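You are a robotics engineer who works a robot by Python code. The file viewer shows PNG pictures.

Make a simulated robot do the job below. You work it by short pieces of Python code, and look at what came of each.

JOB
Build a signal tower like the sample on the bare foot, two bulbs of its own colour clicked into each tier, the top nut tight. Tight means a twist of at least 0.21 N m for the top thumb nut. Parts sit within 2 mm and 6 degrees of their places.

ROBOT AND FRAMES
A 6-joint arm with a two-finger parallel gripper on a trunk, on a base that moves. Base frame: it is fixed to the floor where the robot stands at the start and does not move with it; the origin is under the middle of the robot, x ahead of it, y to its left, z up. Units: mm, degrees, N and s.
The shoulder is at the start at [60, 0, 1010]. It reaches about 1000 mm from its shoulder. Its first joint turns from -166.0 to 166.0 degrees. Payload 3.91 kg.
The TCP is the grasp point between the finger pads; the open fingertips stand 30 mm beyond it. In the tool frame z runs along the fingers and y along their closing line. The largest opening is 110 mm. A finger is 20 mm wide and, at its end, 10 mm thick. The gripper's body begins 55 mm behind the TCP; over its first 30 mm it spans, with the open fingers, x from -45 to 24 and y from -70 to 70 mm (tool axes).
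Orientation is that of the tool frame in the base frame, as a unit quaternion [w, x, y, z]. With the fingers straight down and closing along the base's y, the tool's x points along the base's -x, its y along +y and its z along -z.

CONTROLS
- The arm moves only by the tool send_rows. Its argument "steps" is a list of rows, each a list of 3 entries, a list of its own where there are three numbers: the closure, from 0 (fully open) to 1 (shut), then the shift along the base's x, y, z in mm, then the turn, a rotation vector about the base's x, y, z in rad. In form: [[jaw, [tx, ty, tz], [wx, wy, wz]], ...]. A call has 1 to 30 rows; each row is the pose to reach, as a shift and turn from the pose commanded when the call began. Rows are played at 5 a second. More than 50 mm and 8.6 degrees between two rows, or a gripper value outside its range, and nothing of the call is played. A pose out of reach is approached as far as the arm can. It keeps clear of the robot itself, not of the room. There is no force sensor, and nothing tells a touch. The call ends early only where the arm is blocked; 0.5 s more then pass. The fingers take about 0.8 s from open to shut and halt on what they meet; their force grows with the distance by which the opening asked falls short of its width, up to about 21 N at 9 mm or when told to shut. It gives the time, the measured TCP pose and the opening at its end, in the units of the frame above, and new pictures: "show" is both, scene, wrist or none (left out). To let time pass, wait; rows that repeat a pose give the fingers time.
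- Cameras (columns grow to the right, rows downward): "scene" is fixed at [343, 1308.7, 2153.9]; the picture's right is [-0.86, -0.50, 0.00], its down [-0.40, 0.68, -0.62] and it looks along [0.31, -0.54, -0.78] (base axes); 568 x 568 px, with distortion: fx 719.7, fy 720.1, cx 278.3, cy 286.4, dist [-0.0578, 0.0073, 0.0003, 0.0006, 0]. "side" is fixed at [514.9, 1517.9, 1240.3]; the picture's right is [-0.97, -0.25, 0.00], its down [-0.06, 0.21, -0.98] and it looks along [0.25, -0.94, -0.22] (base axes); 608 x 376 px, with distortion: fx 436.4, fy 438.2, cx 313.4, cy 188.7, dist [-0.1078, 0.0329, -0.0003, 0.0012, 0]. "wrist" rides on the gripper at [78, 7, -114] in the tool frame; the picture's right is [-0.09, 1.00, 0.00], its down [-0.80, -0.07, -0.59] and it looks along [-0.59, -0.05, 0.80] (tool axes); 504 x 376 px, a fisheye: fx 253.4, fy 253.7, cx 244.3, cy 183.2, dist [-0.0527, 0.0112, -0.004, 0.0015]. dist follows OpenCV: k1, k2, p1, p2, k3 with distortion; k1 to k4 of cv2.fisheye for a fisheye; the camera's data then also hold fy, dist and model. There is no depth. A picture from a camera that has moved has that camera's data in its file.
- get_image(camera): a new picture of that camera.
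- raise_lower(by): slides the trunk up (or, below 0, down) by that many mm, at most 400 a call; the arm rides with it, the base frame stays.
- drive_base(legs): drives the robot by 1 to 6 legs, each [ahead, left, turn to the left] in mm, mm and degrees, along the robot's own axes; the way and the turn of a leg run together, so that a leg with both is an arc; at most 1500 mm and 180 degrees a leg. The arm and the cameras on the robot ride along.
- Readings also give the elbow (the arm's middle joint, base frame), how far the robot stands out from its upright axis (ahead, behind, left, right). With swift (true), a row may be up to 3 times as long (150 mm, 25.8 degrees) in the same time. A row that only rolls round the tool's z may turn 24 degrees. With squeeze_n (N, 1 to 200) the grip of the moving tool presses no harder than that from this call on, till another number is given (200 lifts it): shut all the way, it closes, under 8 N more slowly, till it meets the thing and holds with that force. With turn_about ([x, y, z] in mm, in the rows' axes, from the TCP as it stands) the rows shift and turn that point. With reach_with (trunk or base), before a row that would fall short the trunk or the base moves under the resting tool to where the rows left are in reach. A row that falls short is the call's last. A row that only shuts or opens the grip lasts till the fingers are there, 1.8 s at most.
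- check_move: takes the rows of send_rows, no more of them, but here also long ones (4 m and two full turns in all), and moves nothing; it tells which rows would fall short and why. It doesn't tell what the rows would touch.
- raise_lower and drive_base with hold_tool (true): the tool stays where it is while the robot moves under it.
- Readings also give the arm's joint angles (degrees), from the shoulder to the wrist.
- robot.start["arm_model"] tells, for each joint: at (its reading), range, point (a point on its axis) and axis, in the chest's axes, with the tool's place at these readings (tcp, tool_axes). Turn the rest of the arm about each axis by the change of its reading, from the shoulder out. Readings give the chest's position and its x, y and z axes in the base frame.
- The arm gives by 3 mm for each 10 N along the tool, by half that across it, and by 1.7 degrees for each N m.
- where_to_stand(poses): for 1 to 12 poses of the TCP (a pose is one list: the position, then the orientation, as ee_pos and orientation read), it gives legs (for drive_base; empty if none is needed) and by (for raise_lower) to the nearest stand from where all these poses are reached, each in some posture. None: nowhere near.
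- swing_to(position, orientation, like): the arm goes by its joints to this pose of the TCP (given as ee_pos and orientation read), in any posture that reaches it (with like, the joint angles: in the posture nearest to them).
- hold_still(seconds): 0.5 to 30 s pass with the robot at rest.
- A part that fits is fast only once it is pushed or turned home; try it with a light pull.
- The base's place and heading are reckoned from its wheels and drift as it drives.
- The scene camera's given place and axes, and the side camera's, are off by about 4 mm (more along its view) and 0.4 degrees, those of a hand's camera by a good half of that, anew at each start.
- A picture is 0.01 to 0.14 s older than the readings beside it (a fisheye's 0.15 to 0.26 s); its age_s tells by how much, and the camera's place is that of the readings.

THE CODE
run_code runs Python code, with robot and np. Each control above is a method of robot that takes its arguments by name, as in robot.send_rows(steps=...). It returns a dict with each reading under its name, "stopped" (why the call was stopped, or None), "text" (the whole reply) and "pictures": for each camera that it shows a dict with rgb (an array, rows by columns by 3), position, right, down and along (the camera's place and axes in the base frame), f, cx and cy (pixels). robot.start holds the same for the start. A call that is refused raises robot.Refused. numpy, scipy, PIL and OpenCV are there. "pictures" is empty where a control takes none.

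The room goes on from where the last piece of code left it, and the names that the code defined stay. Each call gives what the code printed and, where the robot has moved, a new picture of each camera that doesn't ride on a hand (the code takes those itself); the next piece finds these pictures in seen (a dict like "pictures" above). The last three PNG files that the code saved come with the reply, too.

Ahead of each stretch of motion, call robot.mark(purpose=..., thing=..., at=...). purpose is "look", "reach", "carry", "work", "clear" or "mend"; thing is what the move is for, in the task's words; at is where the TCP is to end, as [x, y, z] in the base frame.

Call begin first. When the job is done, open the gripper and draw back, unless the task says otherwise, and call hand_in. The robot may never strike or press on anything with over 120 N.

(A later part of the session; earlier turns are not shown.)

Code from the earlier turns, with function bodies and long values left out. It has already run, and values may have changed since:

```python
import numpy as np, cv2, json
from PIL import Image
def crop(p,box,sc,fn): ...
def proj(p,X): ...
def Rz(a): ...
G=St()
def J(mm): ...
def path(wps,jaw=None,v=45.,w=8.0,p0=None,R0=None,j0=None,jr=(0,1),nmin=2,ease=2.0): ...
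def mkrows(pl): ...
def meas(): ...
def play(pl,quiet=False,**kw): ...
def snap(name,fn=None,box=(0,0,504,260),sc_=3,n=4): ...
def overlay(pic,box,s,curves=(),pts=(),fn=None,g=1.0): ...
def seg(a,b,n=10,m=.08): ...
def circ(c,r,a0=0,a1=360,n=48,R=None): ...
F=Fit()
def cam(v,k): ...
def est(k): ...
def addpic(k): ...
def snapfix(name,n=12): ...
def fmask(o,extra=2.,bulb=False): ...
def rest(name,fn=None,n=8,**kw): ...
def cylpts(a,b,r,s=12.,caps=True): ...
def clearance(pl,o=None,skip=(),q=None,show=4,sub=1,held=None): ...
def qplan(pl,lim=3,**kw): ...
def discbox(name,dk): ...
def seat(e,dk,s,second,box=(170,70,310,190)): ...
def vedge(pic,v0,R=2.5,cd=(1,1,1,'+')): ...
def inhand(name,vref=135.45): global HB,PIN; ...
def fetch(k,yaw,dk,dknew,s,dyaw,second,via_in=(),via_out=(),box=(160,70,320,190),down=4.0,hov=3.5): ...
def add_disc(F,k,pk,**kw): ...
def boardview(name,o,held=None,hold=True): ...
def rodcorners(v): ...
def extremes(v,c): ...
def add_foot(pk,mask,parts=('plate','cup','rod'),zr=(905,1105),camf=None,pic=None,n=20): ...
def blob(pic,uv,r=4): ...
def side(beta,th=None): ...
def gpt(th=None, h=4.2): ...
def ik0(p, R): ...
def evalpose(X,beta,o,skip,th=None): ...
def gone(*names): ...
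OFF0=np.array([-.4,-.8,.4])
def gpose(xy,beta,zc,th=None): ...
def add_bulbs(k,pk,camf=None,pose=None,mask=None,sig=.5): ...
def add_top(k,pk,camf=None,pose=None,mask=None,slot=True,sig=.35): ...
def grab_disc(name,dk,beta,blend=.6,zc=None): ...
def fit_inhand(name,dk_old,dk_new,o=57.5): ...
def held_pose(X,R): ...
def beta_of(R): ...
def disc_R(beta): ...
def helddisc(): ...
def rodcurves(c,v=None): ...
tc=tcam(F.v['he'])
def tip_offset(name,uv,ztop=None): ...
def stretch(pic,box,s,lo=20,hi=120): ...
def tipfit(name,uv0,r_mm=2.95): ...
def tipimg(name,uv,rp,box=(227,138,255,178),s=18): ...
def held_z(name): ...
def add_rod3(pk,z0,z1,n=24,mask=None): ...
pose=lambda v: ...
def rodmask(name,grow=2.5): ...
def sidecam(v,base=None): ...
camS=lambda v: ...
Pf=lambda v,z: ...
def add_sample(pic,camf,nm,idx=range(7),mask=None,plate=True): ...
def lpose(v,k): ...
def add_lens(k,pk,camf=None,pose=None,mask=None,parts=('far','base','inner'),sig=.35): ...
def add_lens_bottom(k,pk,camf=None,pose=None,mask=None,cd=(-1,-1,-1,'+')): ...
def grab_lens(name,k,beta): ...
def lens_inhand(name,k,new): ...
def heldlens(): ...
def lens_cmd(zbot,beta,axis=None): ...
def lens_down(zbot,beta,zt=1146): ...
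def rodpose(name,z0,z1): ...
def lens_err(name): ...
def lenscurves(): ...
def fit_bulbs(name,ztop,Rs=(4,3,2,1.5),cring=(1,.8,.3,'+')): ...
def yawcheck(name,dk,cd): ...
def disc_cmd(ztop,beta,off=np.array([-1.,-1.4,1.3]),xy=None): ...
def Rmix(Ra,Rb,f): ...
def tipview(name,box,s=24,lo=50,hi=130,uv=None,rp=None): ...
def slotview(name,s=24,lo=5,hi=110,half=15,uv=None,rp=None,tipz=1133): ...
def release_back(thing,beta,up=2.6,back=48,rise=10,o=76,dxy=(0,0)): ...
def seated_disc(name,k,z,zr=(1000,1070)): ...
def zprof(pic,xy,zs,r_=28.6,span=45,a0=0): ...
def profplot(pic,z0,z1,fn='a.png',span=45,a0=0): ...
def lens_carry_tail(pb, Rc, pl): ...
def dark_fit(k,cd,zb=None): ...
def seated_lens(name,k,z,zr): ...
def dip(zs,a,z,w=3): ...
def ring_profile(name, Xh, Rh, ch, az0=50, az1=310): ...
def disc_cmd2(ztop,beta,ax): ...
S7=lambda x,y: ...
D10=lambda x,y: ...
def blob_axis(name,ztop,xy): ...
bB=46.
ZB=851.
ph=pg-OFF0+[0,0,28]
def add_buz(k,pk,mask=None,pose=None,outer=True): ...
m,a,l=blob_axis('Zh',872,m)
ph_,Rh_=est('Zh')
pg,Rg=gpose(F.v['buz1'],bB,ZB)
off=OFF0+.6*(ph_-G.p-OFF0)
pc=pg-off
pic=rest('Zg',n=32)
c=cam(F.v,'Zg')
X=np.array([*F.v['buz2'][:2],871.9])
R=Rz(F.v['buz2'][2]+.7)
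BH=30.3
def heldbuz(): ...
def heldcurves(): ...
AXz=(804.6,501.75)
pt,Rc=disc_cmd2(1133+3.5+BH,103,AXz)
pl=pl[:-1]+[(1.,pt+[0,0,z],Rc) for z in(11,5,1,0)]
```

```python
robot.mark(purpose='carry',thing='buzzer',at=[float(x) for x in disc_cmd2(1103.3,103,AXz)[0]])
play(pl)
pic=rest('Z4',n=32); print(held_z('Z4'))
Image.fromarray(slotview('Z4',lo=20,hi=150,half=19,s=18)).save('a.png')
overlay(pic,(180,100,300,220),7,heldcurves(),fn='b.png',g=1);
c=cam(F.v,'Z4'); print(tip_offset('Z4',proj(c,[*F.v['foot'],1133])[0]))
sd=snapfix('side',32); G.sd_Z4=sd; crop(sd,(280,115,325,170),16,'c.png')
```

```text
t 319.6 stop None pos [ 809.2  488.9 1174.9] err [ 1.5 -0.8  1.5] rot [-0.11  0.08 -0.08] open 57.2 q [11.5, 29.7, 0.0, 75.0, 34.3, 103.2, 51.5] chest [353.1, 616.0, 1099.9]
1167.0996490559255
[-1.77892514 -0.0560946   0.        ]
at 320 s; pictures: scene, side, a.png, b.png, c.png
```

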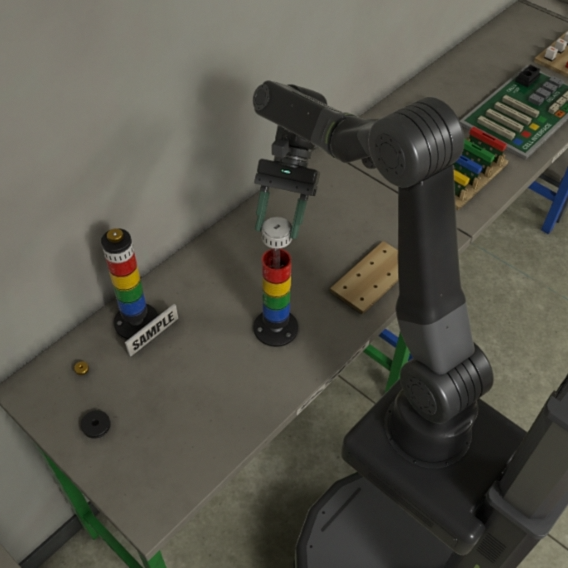

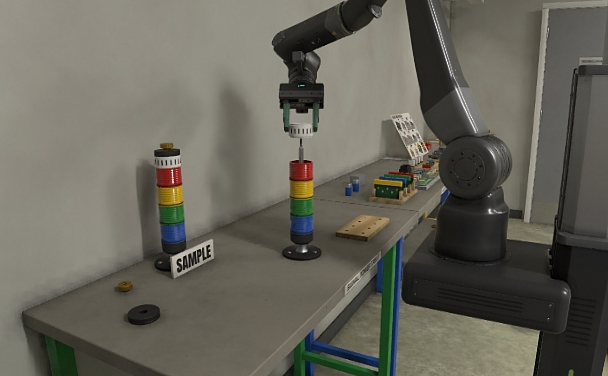

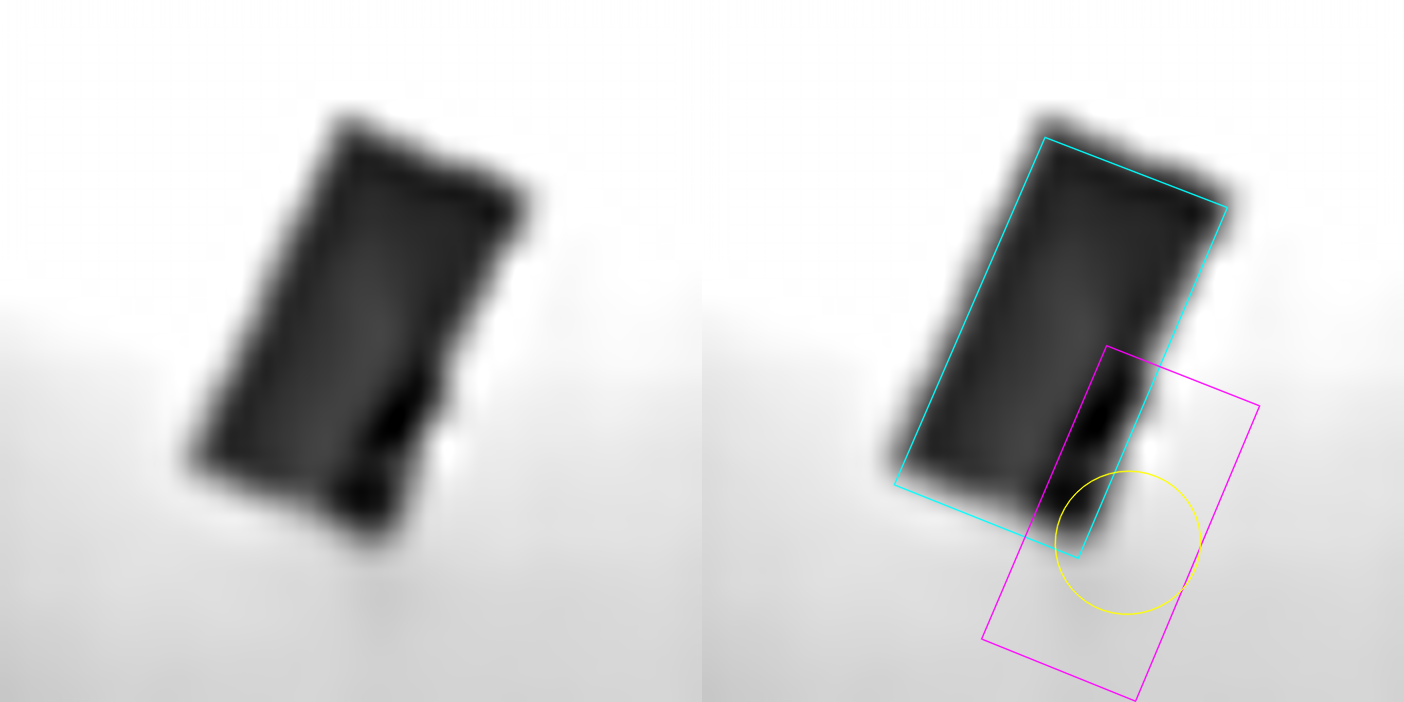

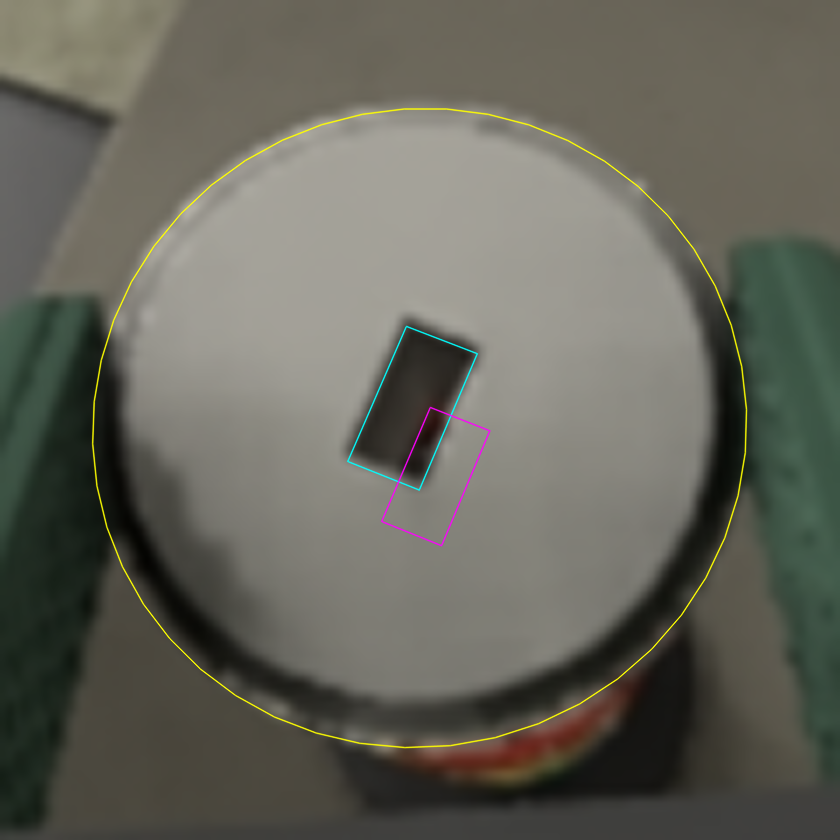

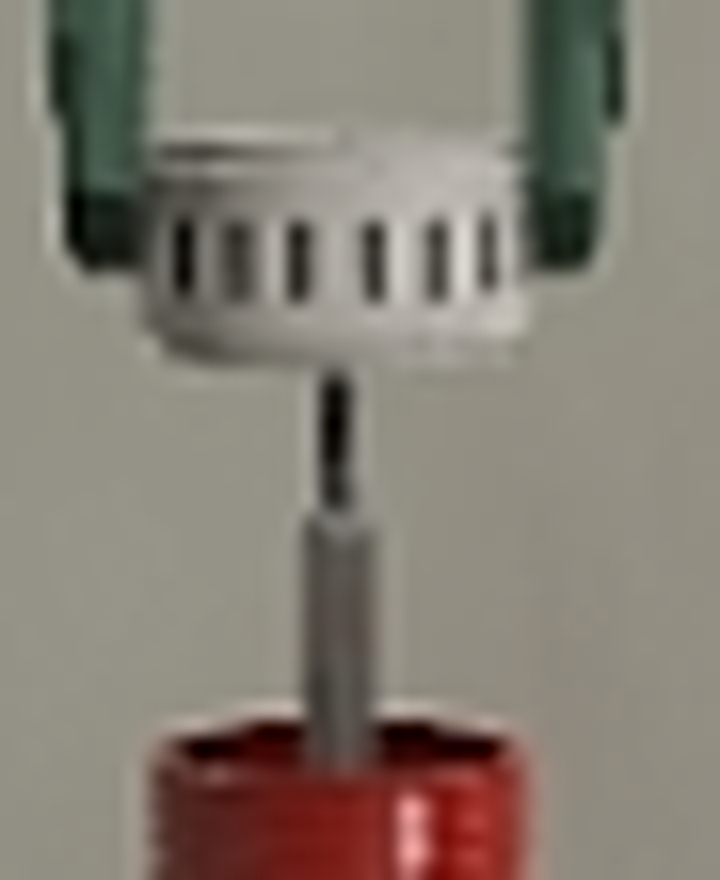

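```python
sd=snapfix('side',64); f=sd['f32']; lin=(f/255)**2.2*255
np.set_printoptions(linewidth=220)
print(f.mean(2)[114:160:2,280:322].round().astype(int))
cS=camS(F.v)
def cen(row,x0,x1,bg):
    w=np.clip(bg-lin.mean(2)[row,x0:x1],None,None); return (w*np.arange(x0,x1)).sum()/w.sum(), w.sum()/bg
bg=np.median(lin.mean(2)[140:146,[290,291,292,311,312,313]])
for row in range(139,160):
    x,wd=cen(row,295,308,bg); Z=np.linspace(1060,1200,561); uv=proj(cS,np.c_[np.tile(F.v['foot'],(561,1)),Z]); i=np.argmin(abs(uv[:,1]-row)); print(row,round(Z[i],1),round(x,2),round(x-uv[i,0],2),round(wd,2))
```

```text
[[144 146 141  64  68  70  74  83  69 105 142 145 144 144 143 145 148 151 152 153 154 154 154 152 152 150 149 145 142 141 140 146 116  63  51  64  68  64  76 142 144 143]
 [144 146 143  69  69  70  77  85  68 111 145 144 144 144 144 144 144 144 144 144 144 145 144 143 142 141 141 140 141 141 141 146 117  65  53  66  72  67  81 143 145 142]
 [144 147 145  41  36  62  76  81  71 122 147 143 143 144 144 143 144 144 144 144 144 144 144 143 143 141 141 141 141 141 141 147 116  65  54  70  89  82  44 144 146 142]
 [144 147 158  41  40  66  73  73  75 122 147 143 143 144 144 144 144 144 144 144 144 144 143 143 142 141 141 141 141 141 141 147 117  67  55  70  86  87  43 144 146 143]
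 [144 145 153  99  42  67  75  71  73 122 149 144 146 146 146 149 148 146 147 147 147 148 148 146 145 145 144 141 140 141 141 146 118  69  57  70  84  95  77 144 144 143]
 [144 144 148 143  41  67  78  72  71  97  79  75  68  77  93 106 117 125 134 143 148 146 155 162 165 168 169 172 173 171 166 138  95  68  57  71  82 101 149 143 143 144]
 [143 144 148 144  36  60  78  80  72  56  70  82  78  94 110 120 130 138 146 153 156 161 164 168 173 177 181 180 180 178 176 168 107  49  56  71  89  99 149 142 143 144]
 [142 143 146 163  14  25  28  28  40  60  82  61  88 103 102 115 136 147 129 148 161 164 161 146 178 182 174 145 186 180 123 170 113  45  28  34  33  95 150 142 141 143]
 [143 143 144 156  50  16  21  19  38  78  95  11 101 107  58  79 144 157  42 106 165 168 125  53 177 189 135  72 189 184  82 176 128  63  21  29  29 126 147 141 141 143]
 [142 143 143 145 152 124 128 130 109  94  96  12 100 107  70  78 143 155  42 104 164 168 136  53 175 188 133  71 189 180  76 161 139 130 128 130 138 147 142 142 142 141]
 [142 143 143 143 143 143 143 146 129  95  88  90  94 106 117 126 137 146 148 156 157 161 165 165 172 174 169 174 180 174 183 187 180 149 141 142 142 142 142 142 142 142]
 [143 143 143 143 143 142 142 144 147 147  90  71  72  85 105 114 121 126 132 138 140 143 147 151 154 152 146 160 153 151 154 153 137 140 142 142 142 142 142 141 141 143]
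 [143 143 143 143 142 143 143 143 144 146 146 149 150 143 142 144 144 139 138 137  82  88 143 141 142 142 137 139 139 138 139 140 139 141 141 143 143 141 142 142 142 142]
 [143 143 143 143 143 143 143 144 144 145 144 143 143 144 144 144 144 143 148 144  28  38 136 142 141 140 142 141 140 140 140 140 141 141 141 142 143 143 142 142 141 141]
 [143 143 143 144 144 144 144 144 144 144 144 144 144 144 144 144 144 144 148 144  21  46 139 143 142 142 142 141 140 141 140 139 140 140 141 140 142 141 142 142 141 140]
 [143 144 144 144 144 144 144 144 144 144 144 144 144 144 144 144 144 144 148 144  49  75 142 146 142 142 141 141 141 140 140 139 139 140 139 141 141 141 141 142 141 140]
 [144 144 144 144 144 145 145 145 144 144 144 144 144 144 144 144 144 144 148 147  67  72 126 146 143 142 141 141 140 139 139 139 139 138 138 139 140 140 141 141 141 140]
 [144 144 144 145 145 145 145 145 145 145 145 144 144 144 144 144 144 146 135  75  92 110 102 120 145 142 141 140 140 140 139 140 139 136 138 139 140 140 140 141 141 140]
 [144 144 144 144 145 145 145 145 145 144 145 144 144 144 144 144 144 147 133  81  78  86  84 117 147 142 140 140 140 140 140 139 138 137 137 138 139 138 139 140 141 140]
 [144 144 144 144 145 145 145 145 145 144 144 144 144 144 143 143 143 147 133  80  78  80  80 115 147 141 140 140 139 140 139 139 139 137 136 137 138 138 138 140 140 140]
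 [143 144 144 144 144 144 145 145 144 144 144 144 143 143 143 143 143 146 131  79  77  80  79 115 146 141 140 139 138 139 139 139 138 137 135 136 137 137 138 140 140 139]
 [143 143 144 144 144 144 144 144 144 144 144 143 143 142 142 142 143 146 130  75  75  86  80 114 146 140 140 139 139 139 139 138 137 135 135 135 136 137 138 139 138 140]
 [143 143 144 143 144 144 143 143 143 143 143 142 142 143 144 145 146 150 131  65  64  86  77 114 149 144 142 140 139 138 138 137 137 136 135 136 136 136 137 137 138 139]]
139 1128.5 301.18 0.47 1.83
140 1126.0 301.04 0.32 1.86
141 1123.8 300.94 0.21 1.77
142 1121.2 300.99 0.26 1.73
143 1119.0 300.97 0.23 1.68
144 1116.5 301.03 0.29 1.44
145 1114.2 301.14 0.4 1.68
146 1111.8 301.28 0.52 1.53
147 1109.2 300.77 0.01 1.41
148 1107.0 300.77 0.0 2.61
149 1104.5 300.81 0.04 3.15
150 1102.2 300.89 0.12 3.12
151 1099.8 300.87 0.09 3.18
152 1097.2 300.87 0.08 3.27
153 1095.0 300.83 0.04 3.35
154 1092.5 300.86 0.06 3.39
155 1090.2 300.86 0.06 3.37
156 1087.8 300.85 0.04 3.4
157 1085.2 300.85 0.04 3.56
158 1083.0 300.82 0.01 3.25
159 1080.5 300.63 -0.19 0.79
at 320 s; pictures: none, as the robot has not moved
```

```python
def side_off(rows_f=None,rows_b=None,n=48):
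    sd=snapfix('side',n); L=((sd['f32']/255)**2.2).mean(2); cS=camS(F.v)
    Z=np.linspace(1060,1220,641); uv=proj(cS,np.c_[np.tile(F.v['foot'],(641,1)),Z]); ax=lambda r:uv[np.argmin(abs(uv[:,1]-r)),0]+.05
    out=[]
    for r in rows_f:
        w=np.median(L[r,293:309]); a=L[r,286:288].mean(); b=L[r,314:316].mean()
        xl=291.5-((L[r,288:292]-a)/(w-a)).sum(); xr=309.5+((L[r,310:314]-b)/(w-b)).sum(); out.append((xl+xr)/2-ax(r))
    print('fingers mid - axis (px)',np.round(out,2)); return sd
side_off(range(115,122));
play([(1.,G.p+[-.45,-.1,-.7],G.R),(1.,G.p+[-.75,-.15,-1.8],G.R)])
G.r=robot.hold_still(seconds=.5)
sd=side_off(range(116,123)); print(sd['f32'].mean(2)[132:140,284:318].round().astype(int))
```

```text
fingers mid - axis (px) [-0.03 -0.   -0.06 -0.14 -0.02 -0.19 -0.21]
t 320.7 stop None pos [ 806.4  487.8 1175. ] err [-0.6 -1.7  3.4] rot [-0.11  0.08 -0.08] open 57.2 q [11.6, 29.7, 0.0, 75.1, 34.2, 103.1, 51.3] chest [353.0, 616.0, 1099.9]
fingers mid - axis (px) [0.24 0.41 0.07 0.25 0.15 0.03 0.09]
[[146  96  98  86  95  64  88  42  86 108  81  43 134 152  79  55 165 165 150  72 142 186 179  30 193 189 107 152 152  87  72  76  90 147]
 [147 146 148 147 138  76  86  38  82 105  79  43 132 150  75  51 163 165 146  58 119 185 174  32 187 184 110 150 167 140 141 143 143 146]
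 [143 143 144 146 146 111  93  77  93 105 109 101 135 146 118  85 160 160 157 120 148 180 184 161 194 184 189 183 182 158 142 144 142 142]
 [142 142 142 144 146 111  88  91  92 101 116 126 135 144 152 156 160 158 165 170 174 177 181 185 187 179 192 187 186 160 140 142 142 142]
 [142 142 142 143 147 121  95  88  89  98 111 121 131 139 143 151 155 154 157 161 166 171 172 178 181 174 187 180 161 148 140 142 142 142]
 [142 142 142 142 146 150 132  91  79  81  78  82  88  91  91 127 143 144 132 138 147 152 144 155 159 152 158 156 136 139 141 143 143 141]
 [143 143 143 144 144 146 145 126 114 115 105 104 104 103 100 125  97 105 135 148 154 158 156 160 156 152 146 141 139 141 142 143 143 141]
 [143 143 143 144 144 144 145 146 147 149 150 150 151 150 148 137  30  38 124 142 139 139 139 140 138 138 140 140 141 140 141 142 143 143]]
at 321 s; pictures: scene, side
```

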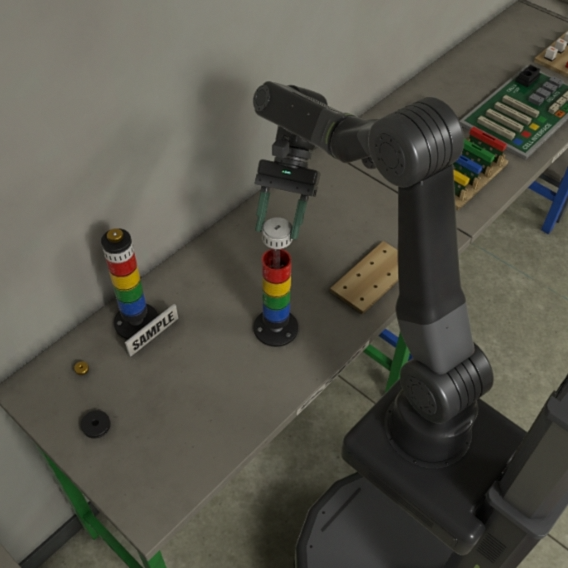

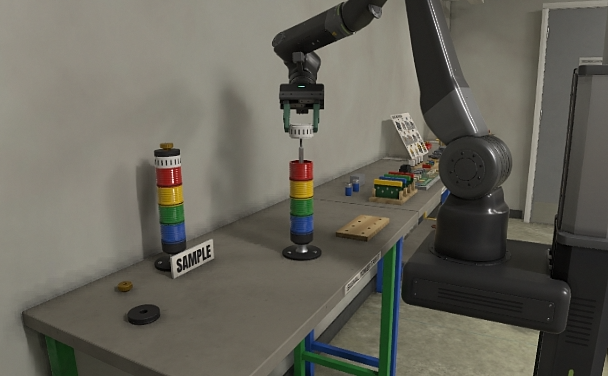

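```python
play(path([(G.p+[0,0,-6.5],None)],v=3))
e=(meas()[0]-G.p); print(e)
if e[2]<3.0:
    play(path([(G.p+[0,0,-13.5],None)],v=7))
pic=rest('Z5',n=32); print(held_z('Z5')-BH)
Image.fromarray(slotview('Z5',lo=10,hi=110,half=19,s=18)).save('a.png')
overlay(pic,(180,100,300,220),7,heldcurves(),fn='b.png',g=1);
sd=snapfix('side',32); crop(sd,(280,115,325,170),16,'c.png')
```

```text
t 322.3 stop None pos [ 807.1  487.4 1166.1] err [ 0.1 -2.1  1. ] rot [-0.11  0.08 -0.08] open 57.2 q [11.6, 30.2, 0.0, 75.8, 34.1, 102.3, 50.7] chest [353.1, 616.0, 1099.9]
[ 0.13787879 -2.13713193  1.01100986]
t 323.4 stop None pos [ 806.3  488.7 1153.9] err [-0.7 -0.8  2.3] rot [-0.11  0.08 -0.08] open 57.2 q [11.5, 31.0, 0.0, 76.8, 33.9, 100.6, 49.6] chest [353.0, 616.0, 1099.9]
1115.259432813943
at 324 s; pictures: scene, side, a.png, b.png, c.png
```

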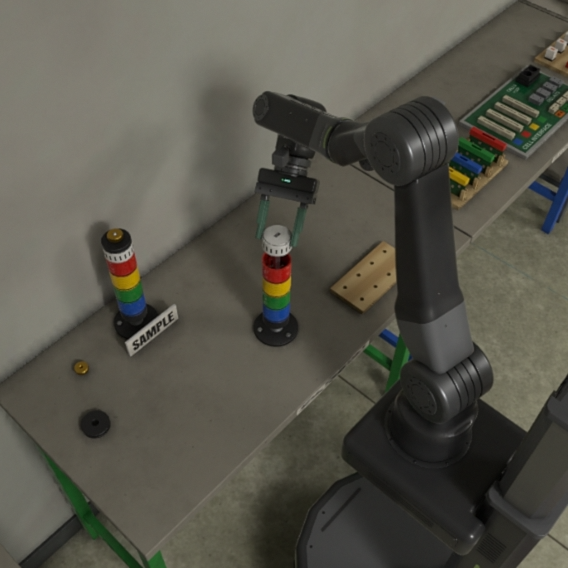

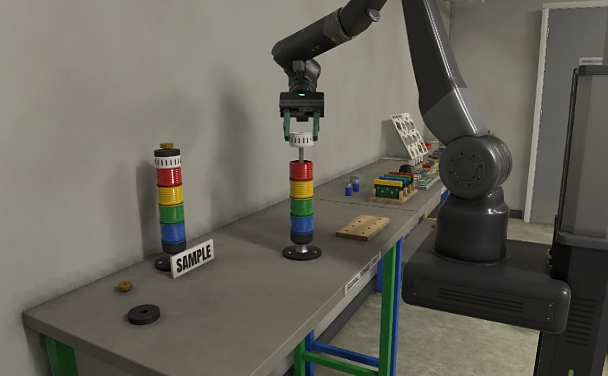

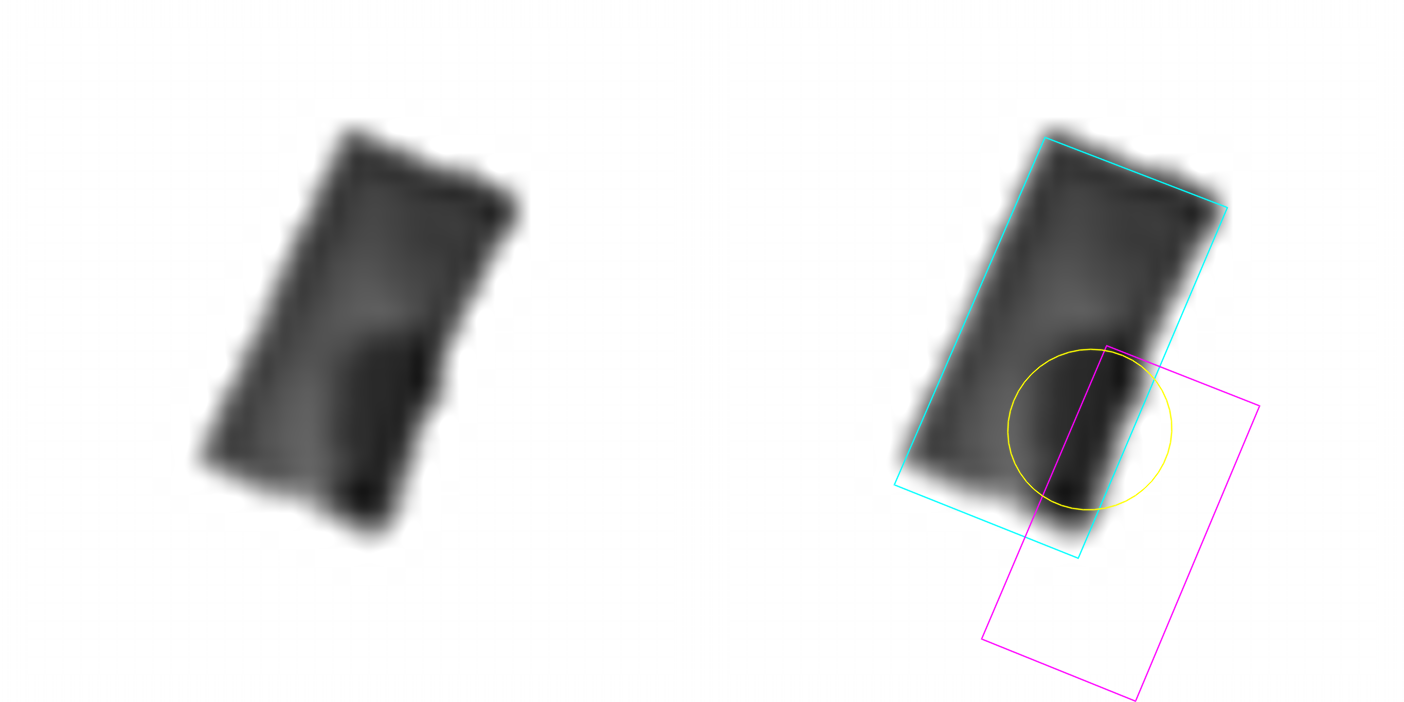

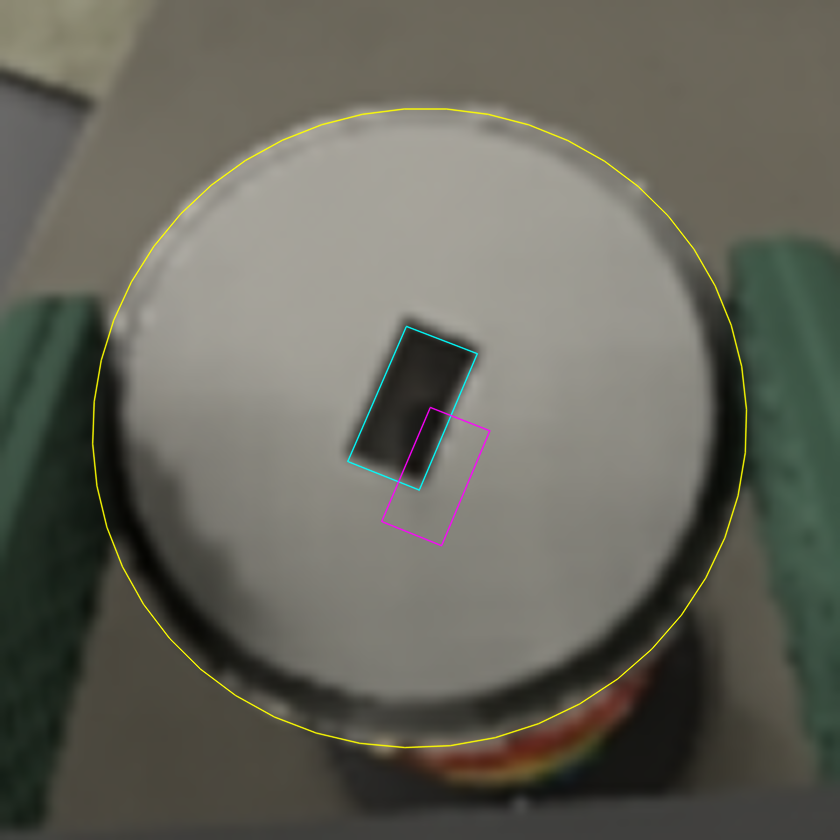

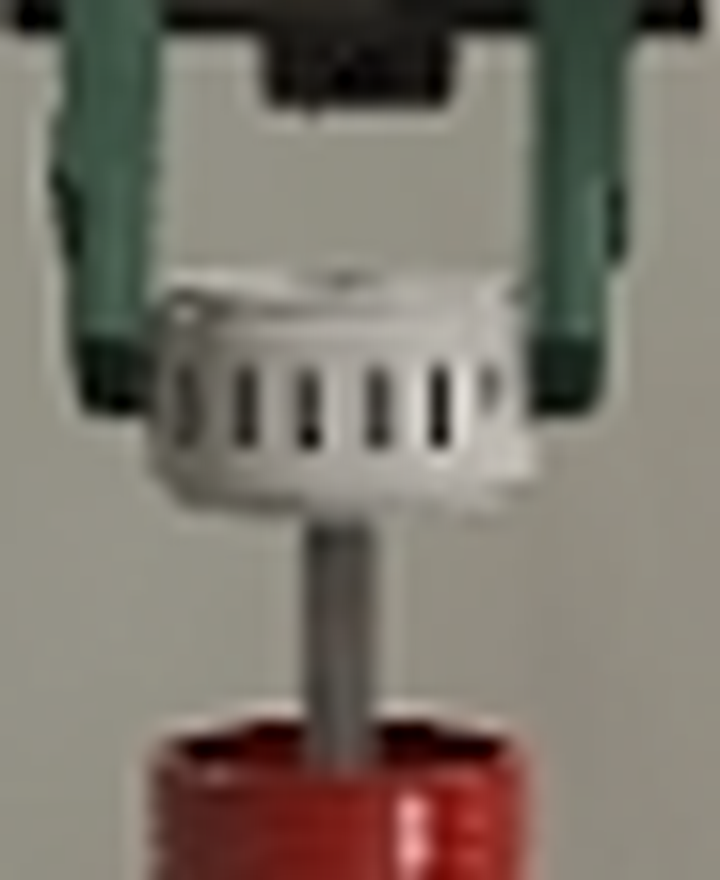

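```python
p1=G.p+[.35,.45,-1.5]
play([(1.,p1,G.R)]+path([(p1+[0,0,-9.5],None)],p0=p1,v=3))
e=(meas()[0]-G.p); print(e)
if e[2]<3.0:
    zb=1078.0; dz=zb+BH-(G.p[2]+1.3+(G.R@G.Xh)[2]); print(dz)
    play(path([(G.p+[0,0,dz],None)],v=8))
pic=rest('Z6',n=32); print(held_z('Z6')-BH)
Image.fromarray(slotview('Z6',lo=10,hi=180,half=22,s=15)).save('a.png')
overlay(pic,(180,100,300,220),7,heldcurves(),fn='b.png',g=1);
sd=snapfix('side',32); crop(sd,(280,130,325,185),16,'c.png')
```

```text
t 325.6 stop None pos [ 808.   488.8 1142.2] err [ 0.7 -1.2  1.6] rot [-0.13  0.23 -0.02] open 57.2 q [11.4, 32.0, 0.0, 77.5, 33.7, 99.3, 48.9] chest [352.9, 615.9, 1099.8]
[ 0.68787879 -1.18713193  1.61100986]
-25.700000000000045
t 327.0 stop None pos [ 807.3  487.7 1116.5] err [-0.  -2.3  1.6] rot [-0.13  0.23 -0.02] open 57.2 q [11.4, 33.9, 0.0, 79.2, 33.5, 96.3, 46.8] chest [352.9, 616.0, 1099.9]
1078.3741707093398
at 328 s; pictures: scene, side, a.png, b.png, c.png
```

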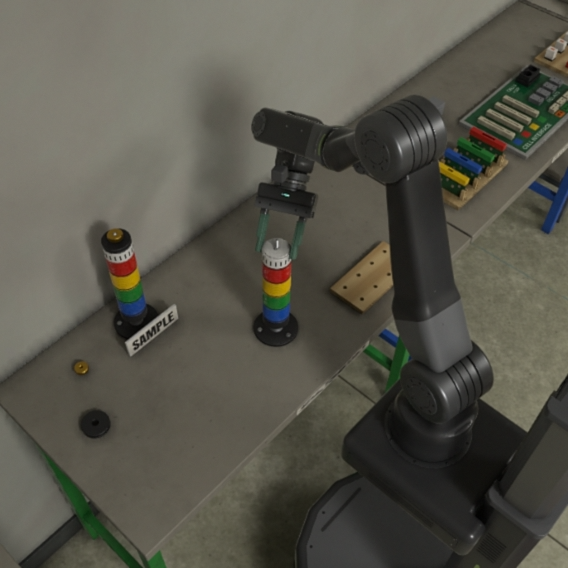

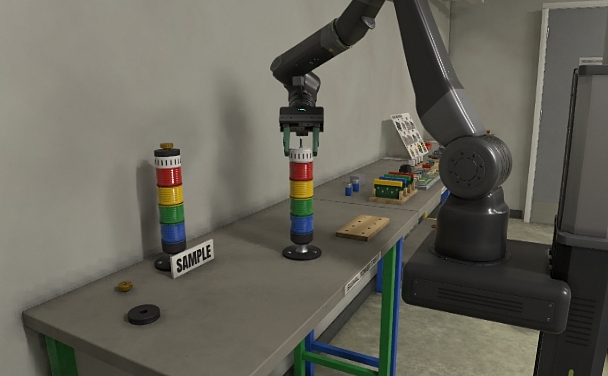

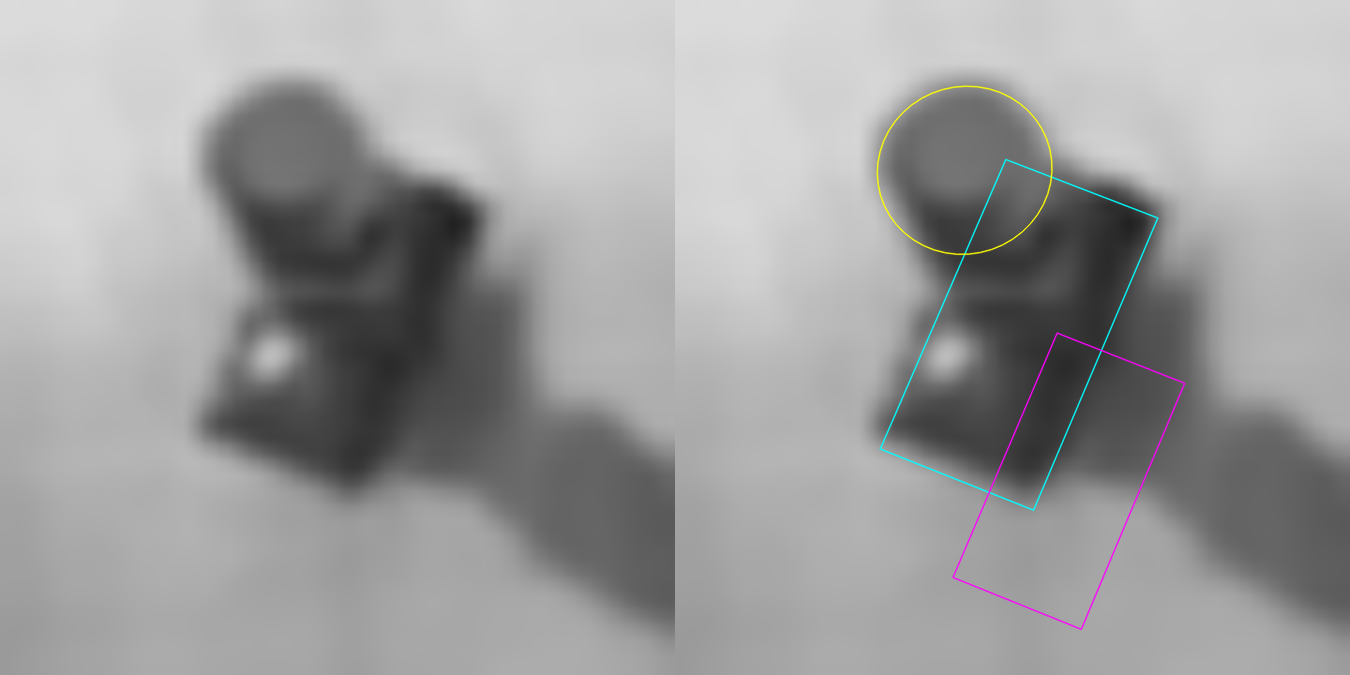

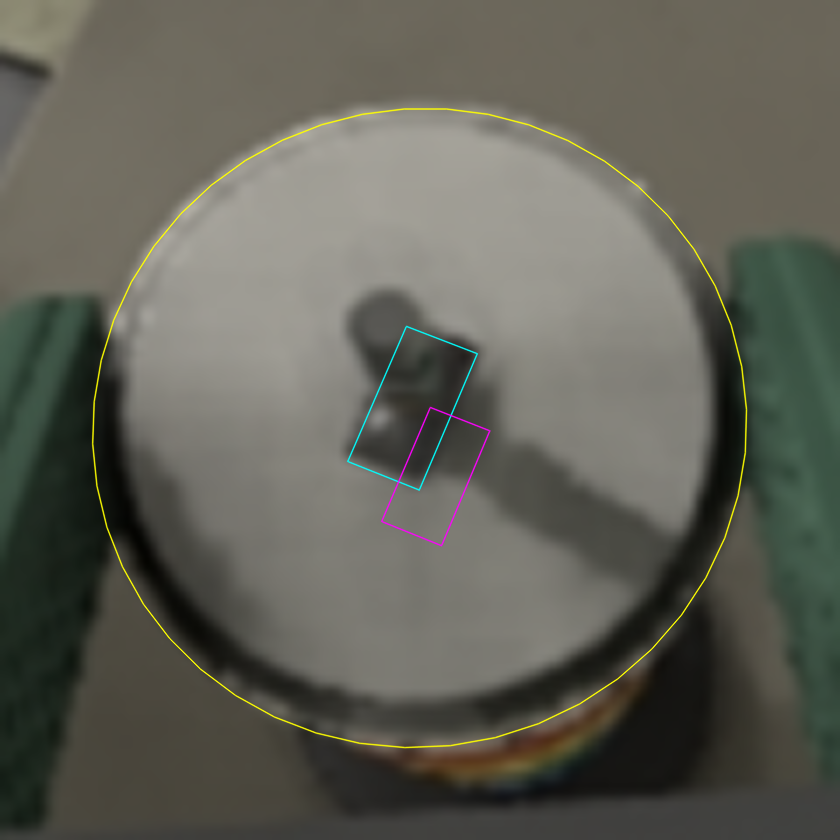

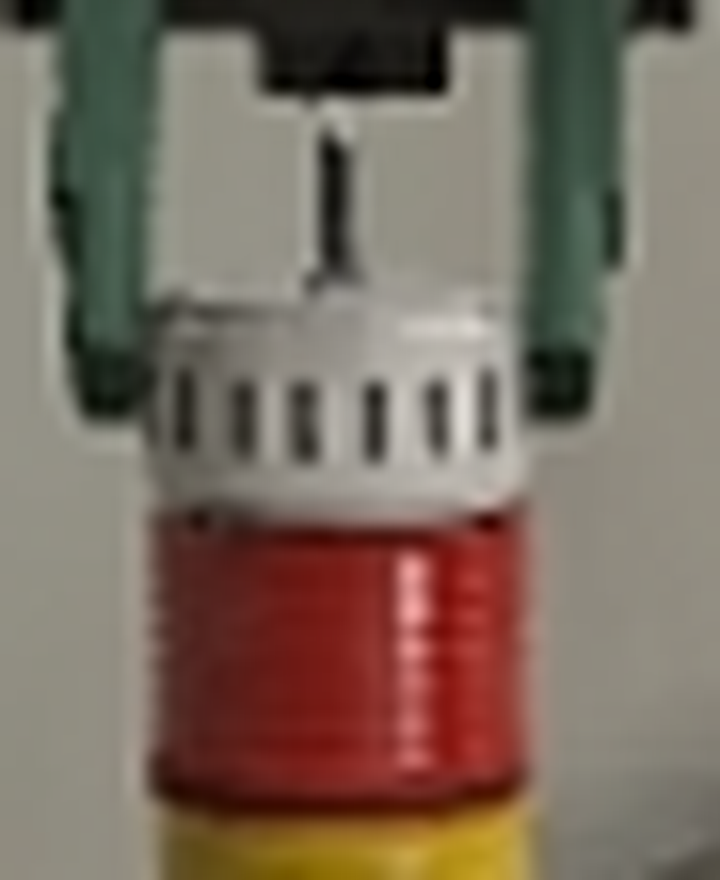

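```python
play(path([(G.p+[-.8,.2,-2],None),(G.p+[-.8,.2,-7.6],None)],v=2.5))
pic=rest('Z7',n=16); print(held_z('Z7')-BH)
sd=snapfix('side',32); G.sd_Z7=sd; zs,a,b=profplot(sd,1020,1140,fn='b.png')
A_=overlay(sd,(280,130,325,200),12,[],g=.7); B_=overlay(sd,(146,132,191,202),12,[],g=.7)
Image.fromarray(np.hstack([A_,B_])).save('a.png')
overlay(pic,(180,100,300,220),7,heldcurves(),fn='c.png',g=1);
```

```text
t 328.6 stop None pos [ 807.4  488.6 1114.4] err [ 0.9 -1.6  7.1] rot [ 0.01 -0.34 -0.09] open 57.2 q [11.5, 34.0, 0.0, 79.6, 33.7, 95.6, 46.1] chest [352.0, 616.9, 1100.5]
1075.932207927266
at 329 s; pictures: scene, side, b.png, a.png, c.png
```

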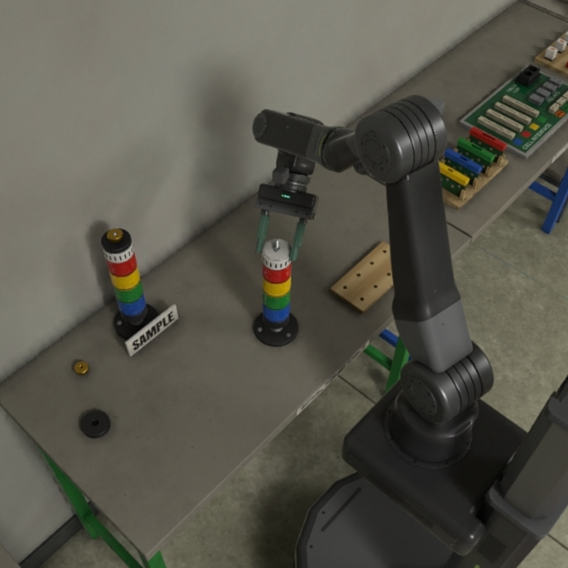

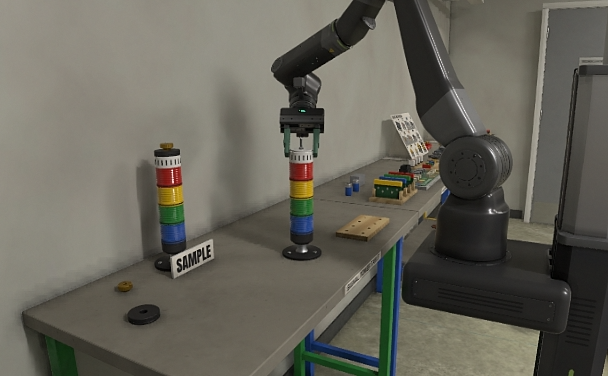

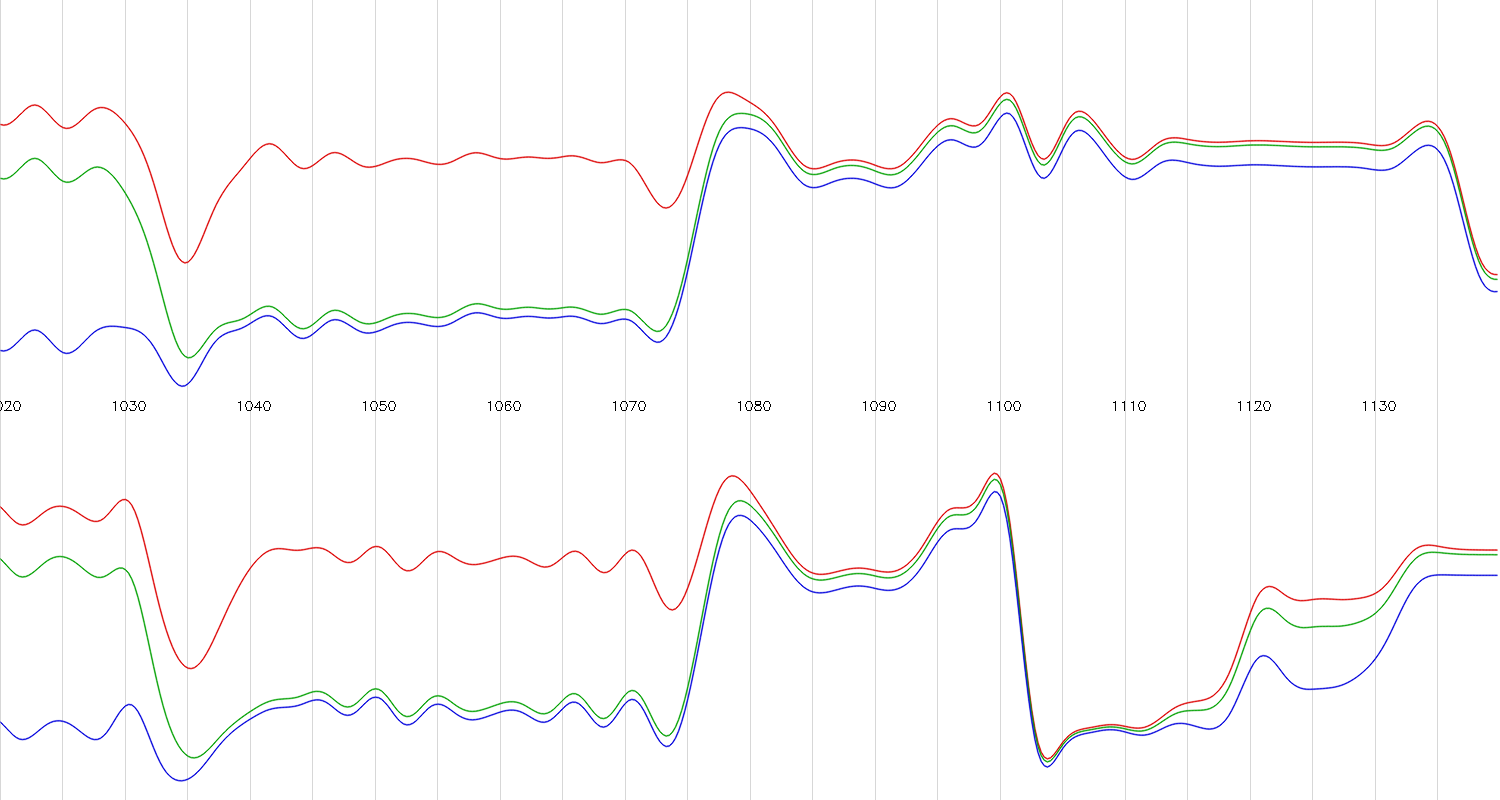

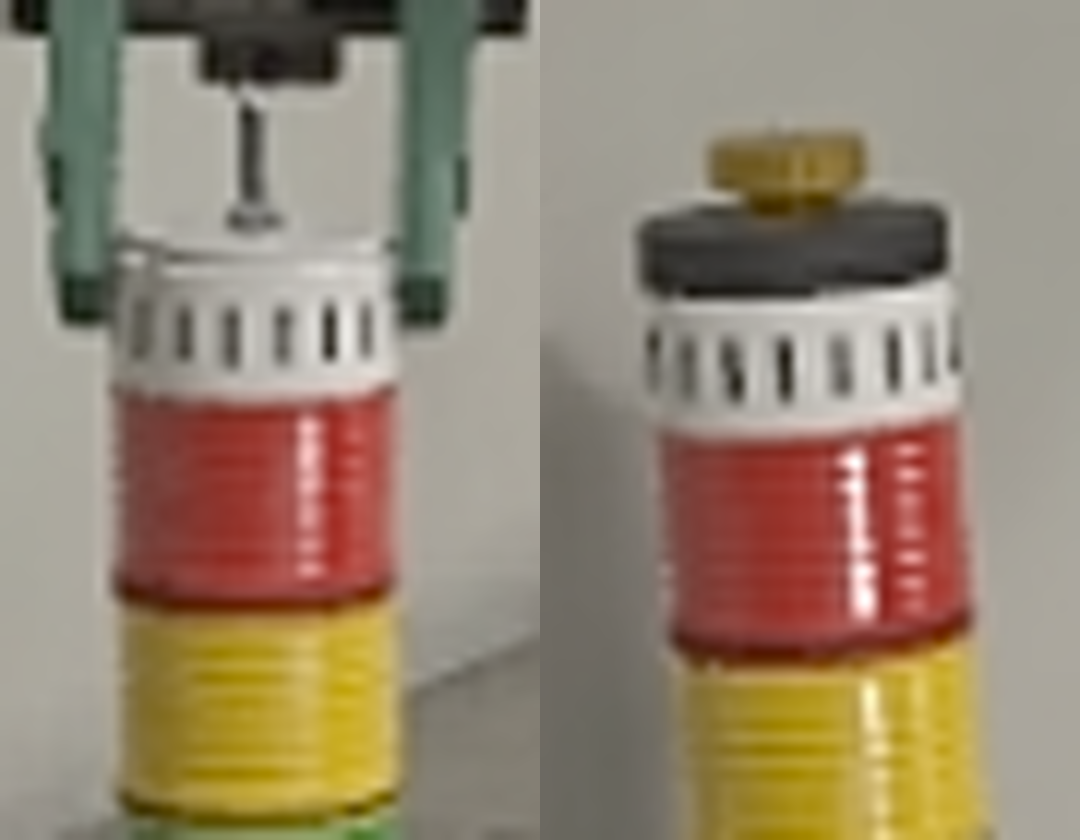

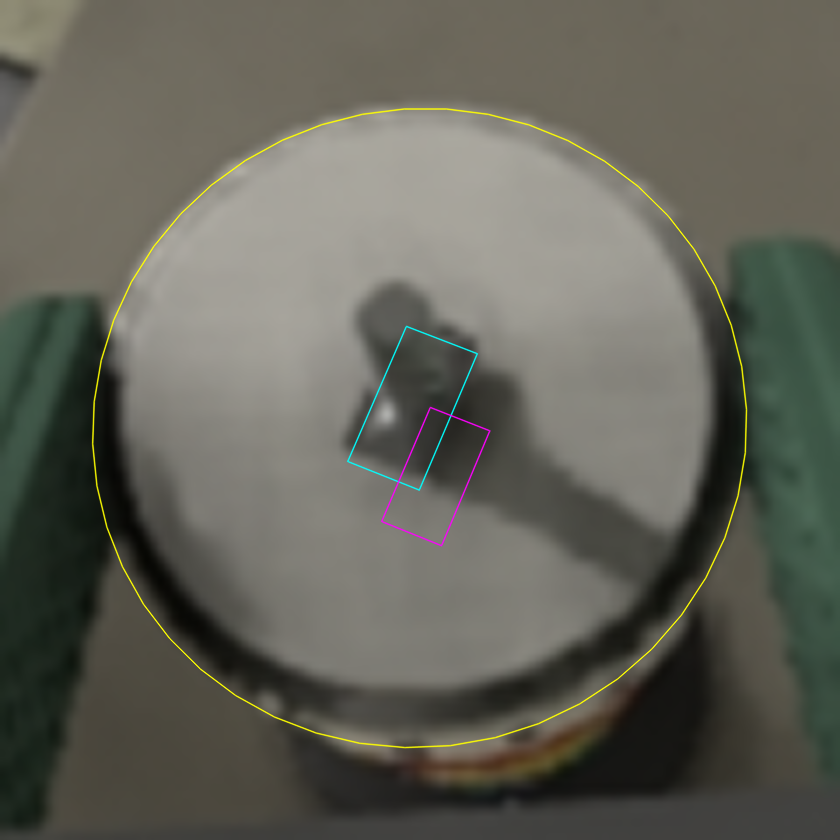

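```python
snap('Z7b',n=40); addpic('Z7b')
ims=[overlay(G.pics[k],(185,105,295,220),5,[],g=.7) for k in('Zg','Z6','Z7b')]
Image.fromarray(np.hstack(ims)).save('a.png')
for k in('Zg','Z4','Z6','Z7b'):
    f=G.pics[k]['f32']; print(k,'col 241 top',f[110:122,240:243].mean((1,2)).round().astype(int),'bottom',f[193:215,244:249].mean((1,2)).round().astype(int))
    print('    R-G',(f[193:215,244:249,0]-f[193:215,244:249,1]).mean(1).round().astype(int))
sc=snapfix('scene',32); crop(sc,(250,225,305,290),14,'b.png')
```

```text
Zg col 241 top [ 84  84  83  81  88 120 155 163 156 154 155 156] bottom [ 63  63  63  63  64  66  62  55  48  47  56  84 118 124 101  76  67  68  69  70  72  72]
    R-G [1 1 1 1 1 1 1 1 1 1 1 2 3 4 4 4 3 3 3 3 3 3]
Z4 col 241 top [102 102 101 103 114 130 140 144 156 161 161 160] bottom [120 120 120 120 118 107  78  54  49  51  58  71  89  98  85  61  52  56  46  33  29  33]
    R-G [ 1  1  1  1  1  1  1  0  0  0  0  1  8 23 44 54 45 28 13  4  1  0]
Z6 col 241 top [100 100 100 102 113 130 141 145 155 159 159 159] bottom [119 120 119 119 117 107  77  54  52  55  61  74  94 105  83  61  65  66  55  39  29  31]
    R-G [ 1  2  1  1  1  1  1  1  1  0  0  1  4 13 25 33 29 19  8  2  0  0]
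Z7b col 241 top [101 101 101 101 110 129 146 152 160 163 163 163] bottom [120 120 121 116 101  70  52  47  46  51  70  94 113 118 112  89  63  79  69  44  28  28]
    R-G [ 2  2  2  2  2  1  1  1  1  1  2  2  4  6 11 20 24 20  8 -1 -3 -1]
at 329 s; pictures: a.png, b.png
```

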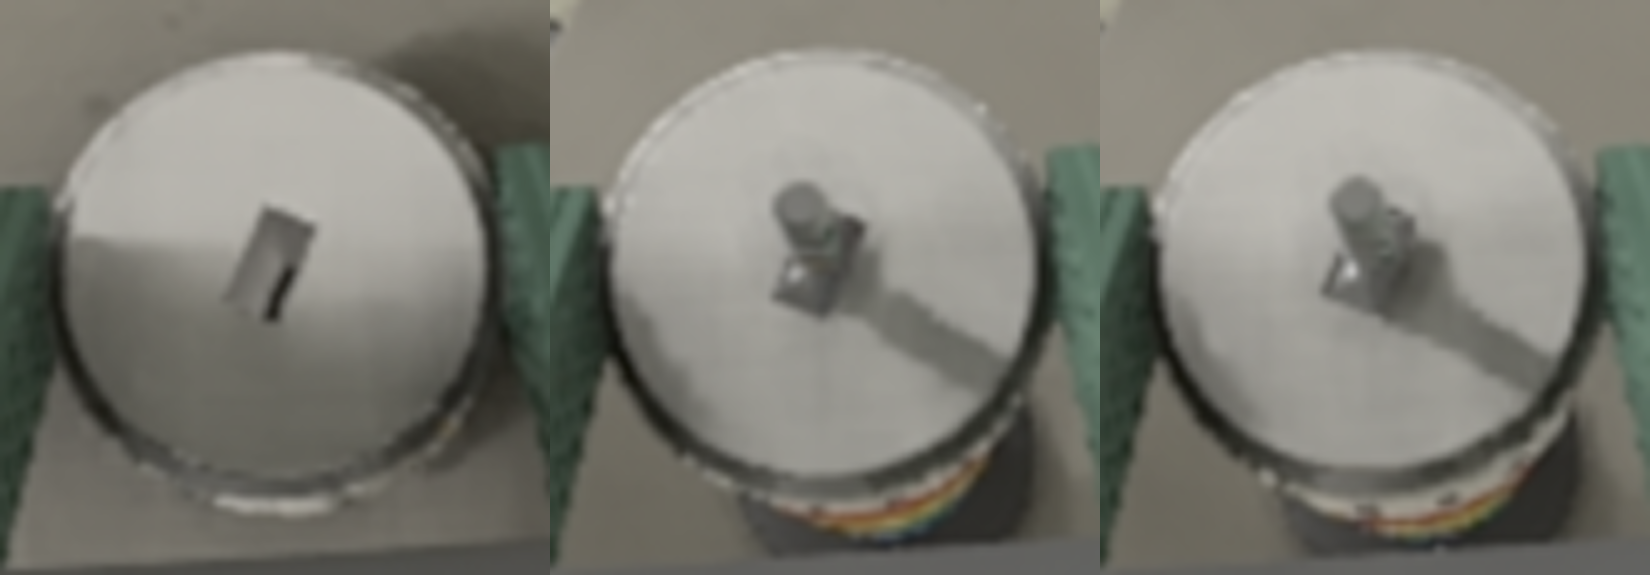

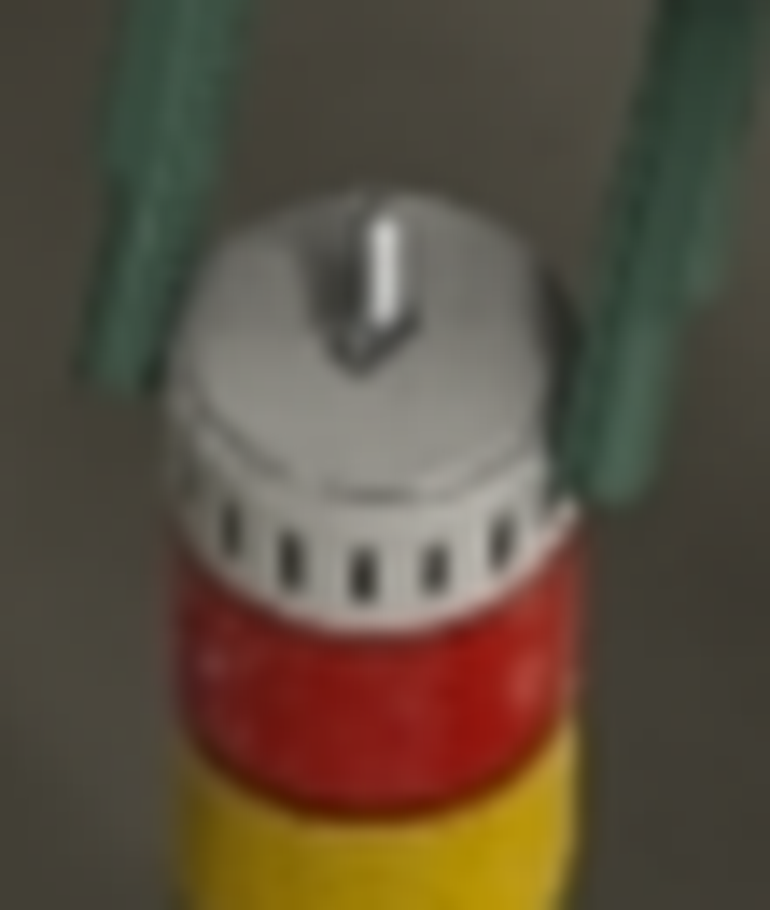

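```python
sv=(G.Xh.copy(),G.Rh.copy())
rodpose('RL4',1060,1104); F.solve(Rs=(3,2,1.5),only=['rl_t']); F.report(['rl_t']); print(F.v['rl_t'][:2]-F.v['foot'])
pic=G.pics['RL4']; c=cam(F.v,'RL4')
im1=F.draw(pic,(190,15,290,125),8,g=.7)
F.v['d_RL3'][:2]=F.v['foot']-F.v['bb_RL3'][:2]
rodpose('RL3',1046,1104); d=fit_bulbs('RL3',1042.5,cring=(0,1,.3,'+')); print('disc-rod',d[:2]-F.v['foot'])
G.Xh,G.Rh=G.seat['rlens'][2:]; lens_err('RL3'); G.Xh,G.Rh=sv
im2=F.draw(G.pics['RL3'],(190,100,290,210),8,g=.7)
Image.fromarray(np.hstack([im1,im2])).save('a.png')
```

```text
d_RL4 [ 0.28 -0.09 -0.08  0.12  0.17 -0.01] +- [0.11 0.12 0.22 0.09 0.08 0.1 ]
   rod3 RL4 24 mean -0.55 rms 0.59
   rod3 RL4 24 mean 0.30 rms 0.73
   rod3 RL4 24 mean -0.13 rms 0.22
rl_t [ 803.75  502.17 1075.41    0.47   -0.2 ] +- [0.1  0.12 0.26 0.39 0.38]
[0.71800383 1.7312456 ]
d_RL3 [ 0.1  -0.14  0.1   0.08  0.04 -0.04] +- [0.05 0.08 0.25 0.09 0.06 0.09]
   rod3 RL3 24 mean -0.11 rms 0.17
   rod3 RL3 24 mean 0.09 rms 0.91
   rod3 RL3 24 mean -0.27 rms 0.42
bb_RL3 [ 803.88  501.56 1045.37  -12.06] +- [0.14 0.19 1.09 0.24]
   bb_RL3 ring 14 mean -0.05 rms 0.31
   bb_RL3 ring 14 mean -0.01 rms 0.12
disc-rod [0.84123349 1.11675675]
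lens bottom - rod axis [0.58 1.74] z 1041.74 axis [ 0.0035 -0.0035  1.    ]
at 329 s; pictures: a.png
```

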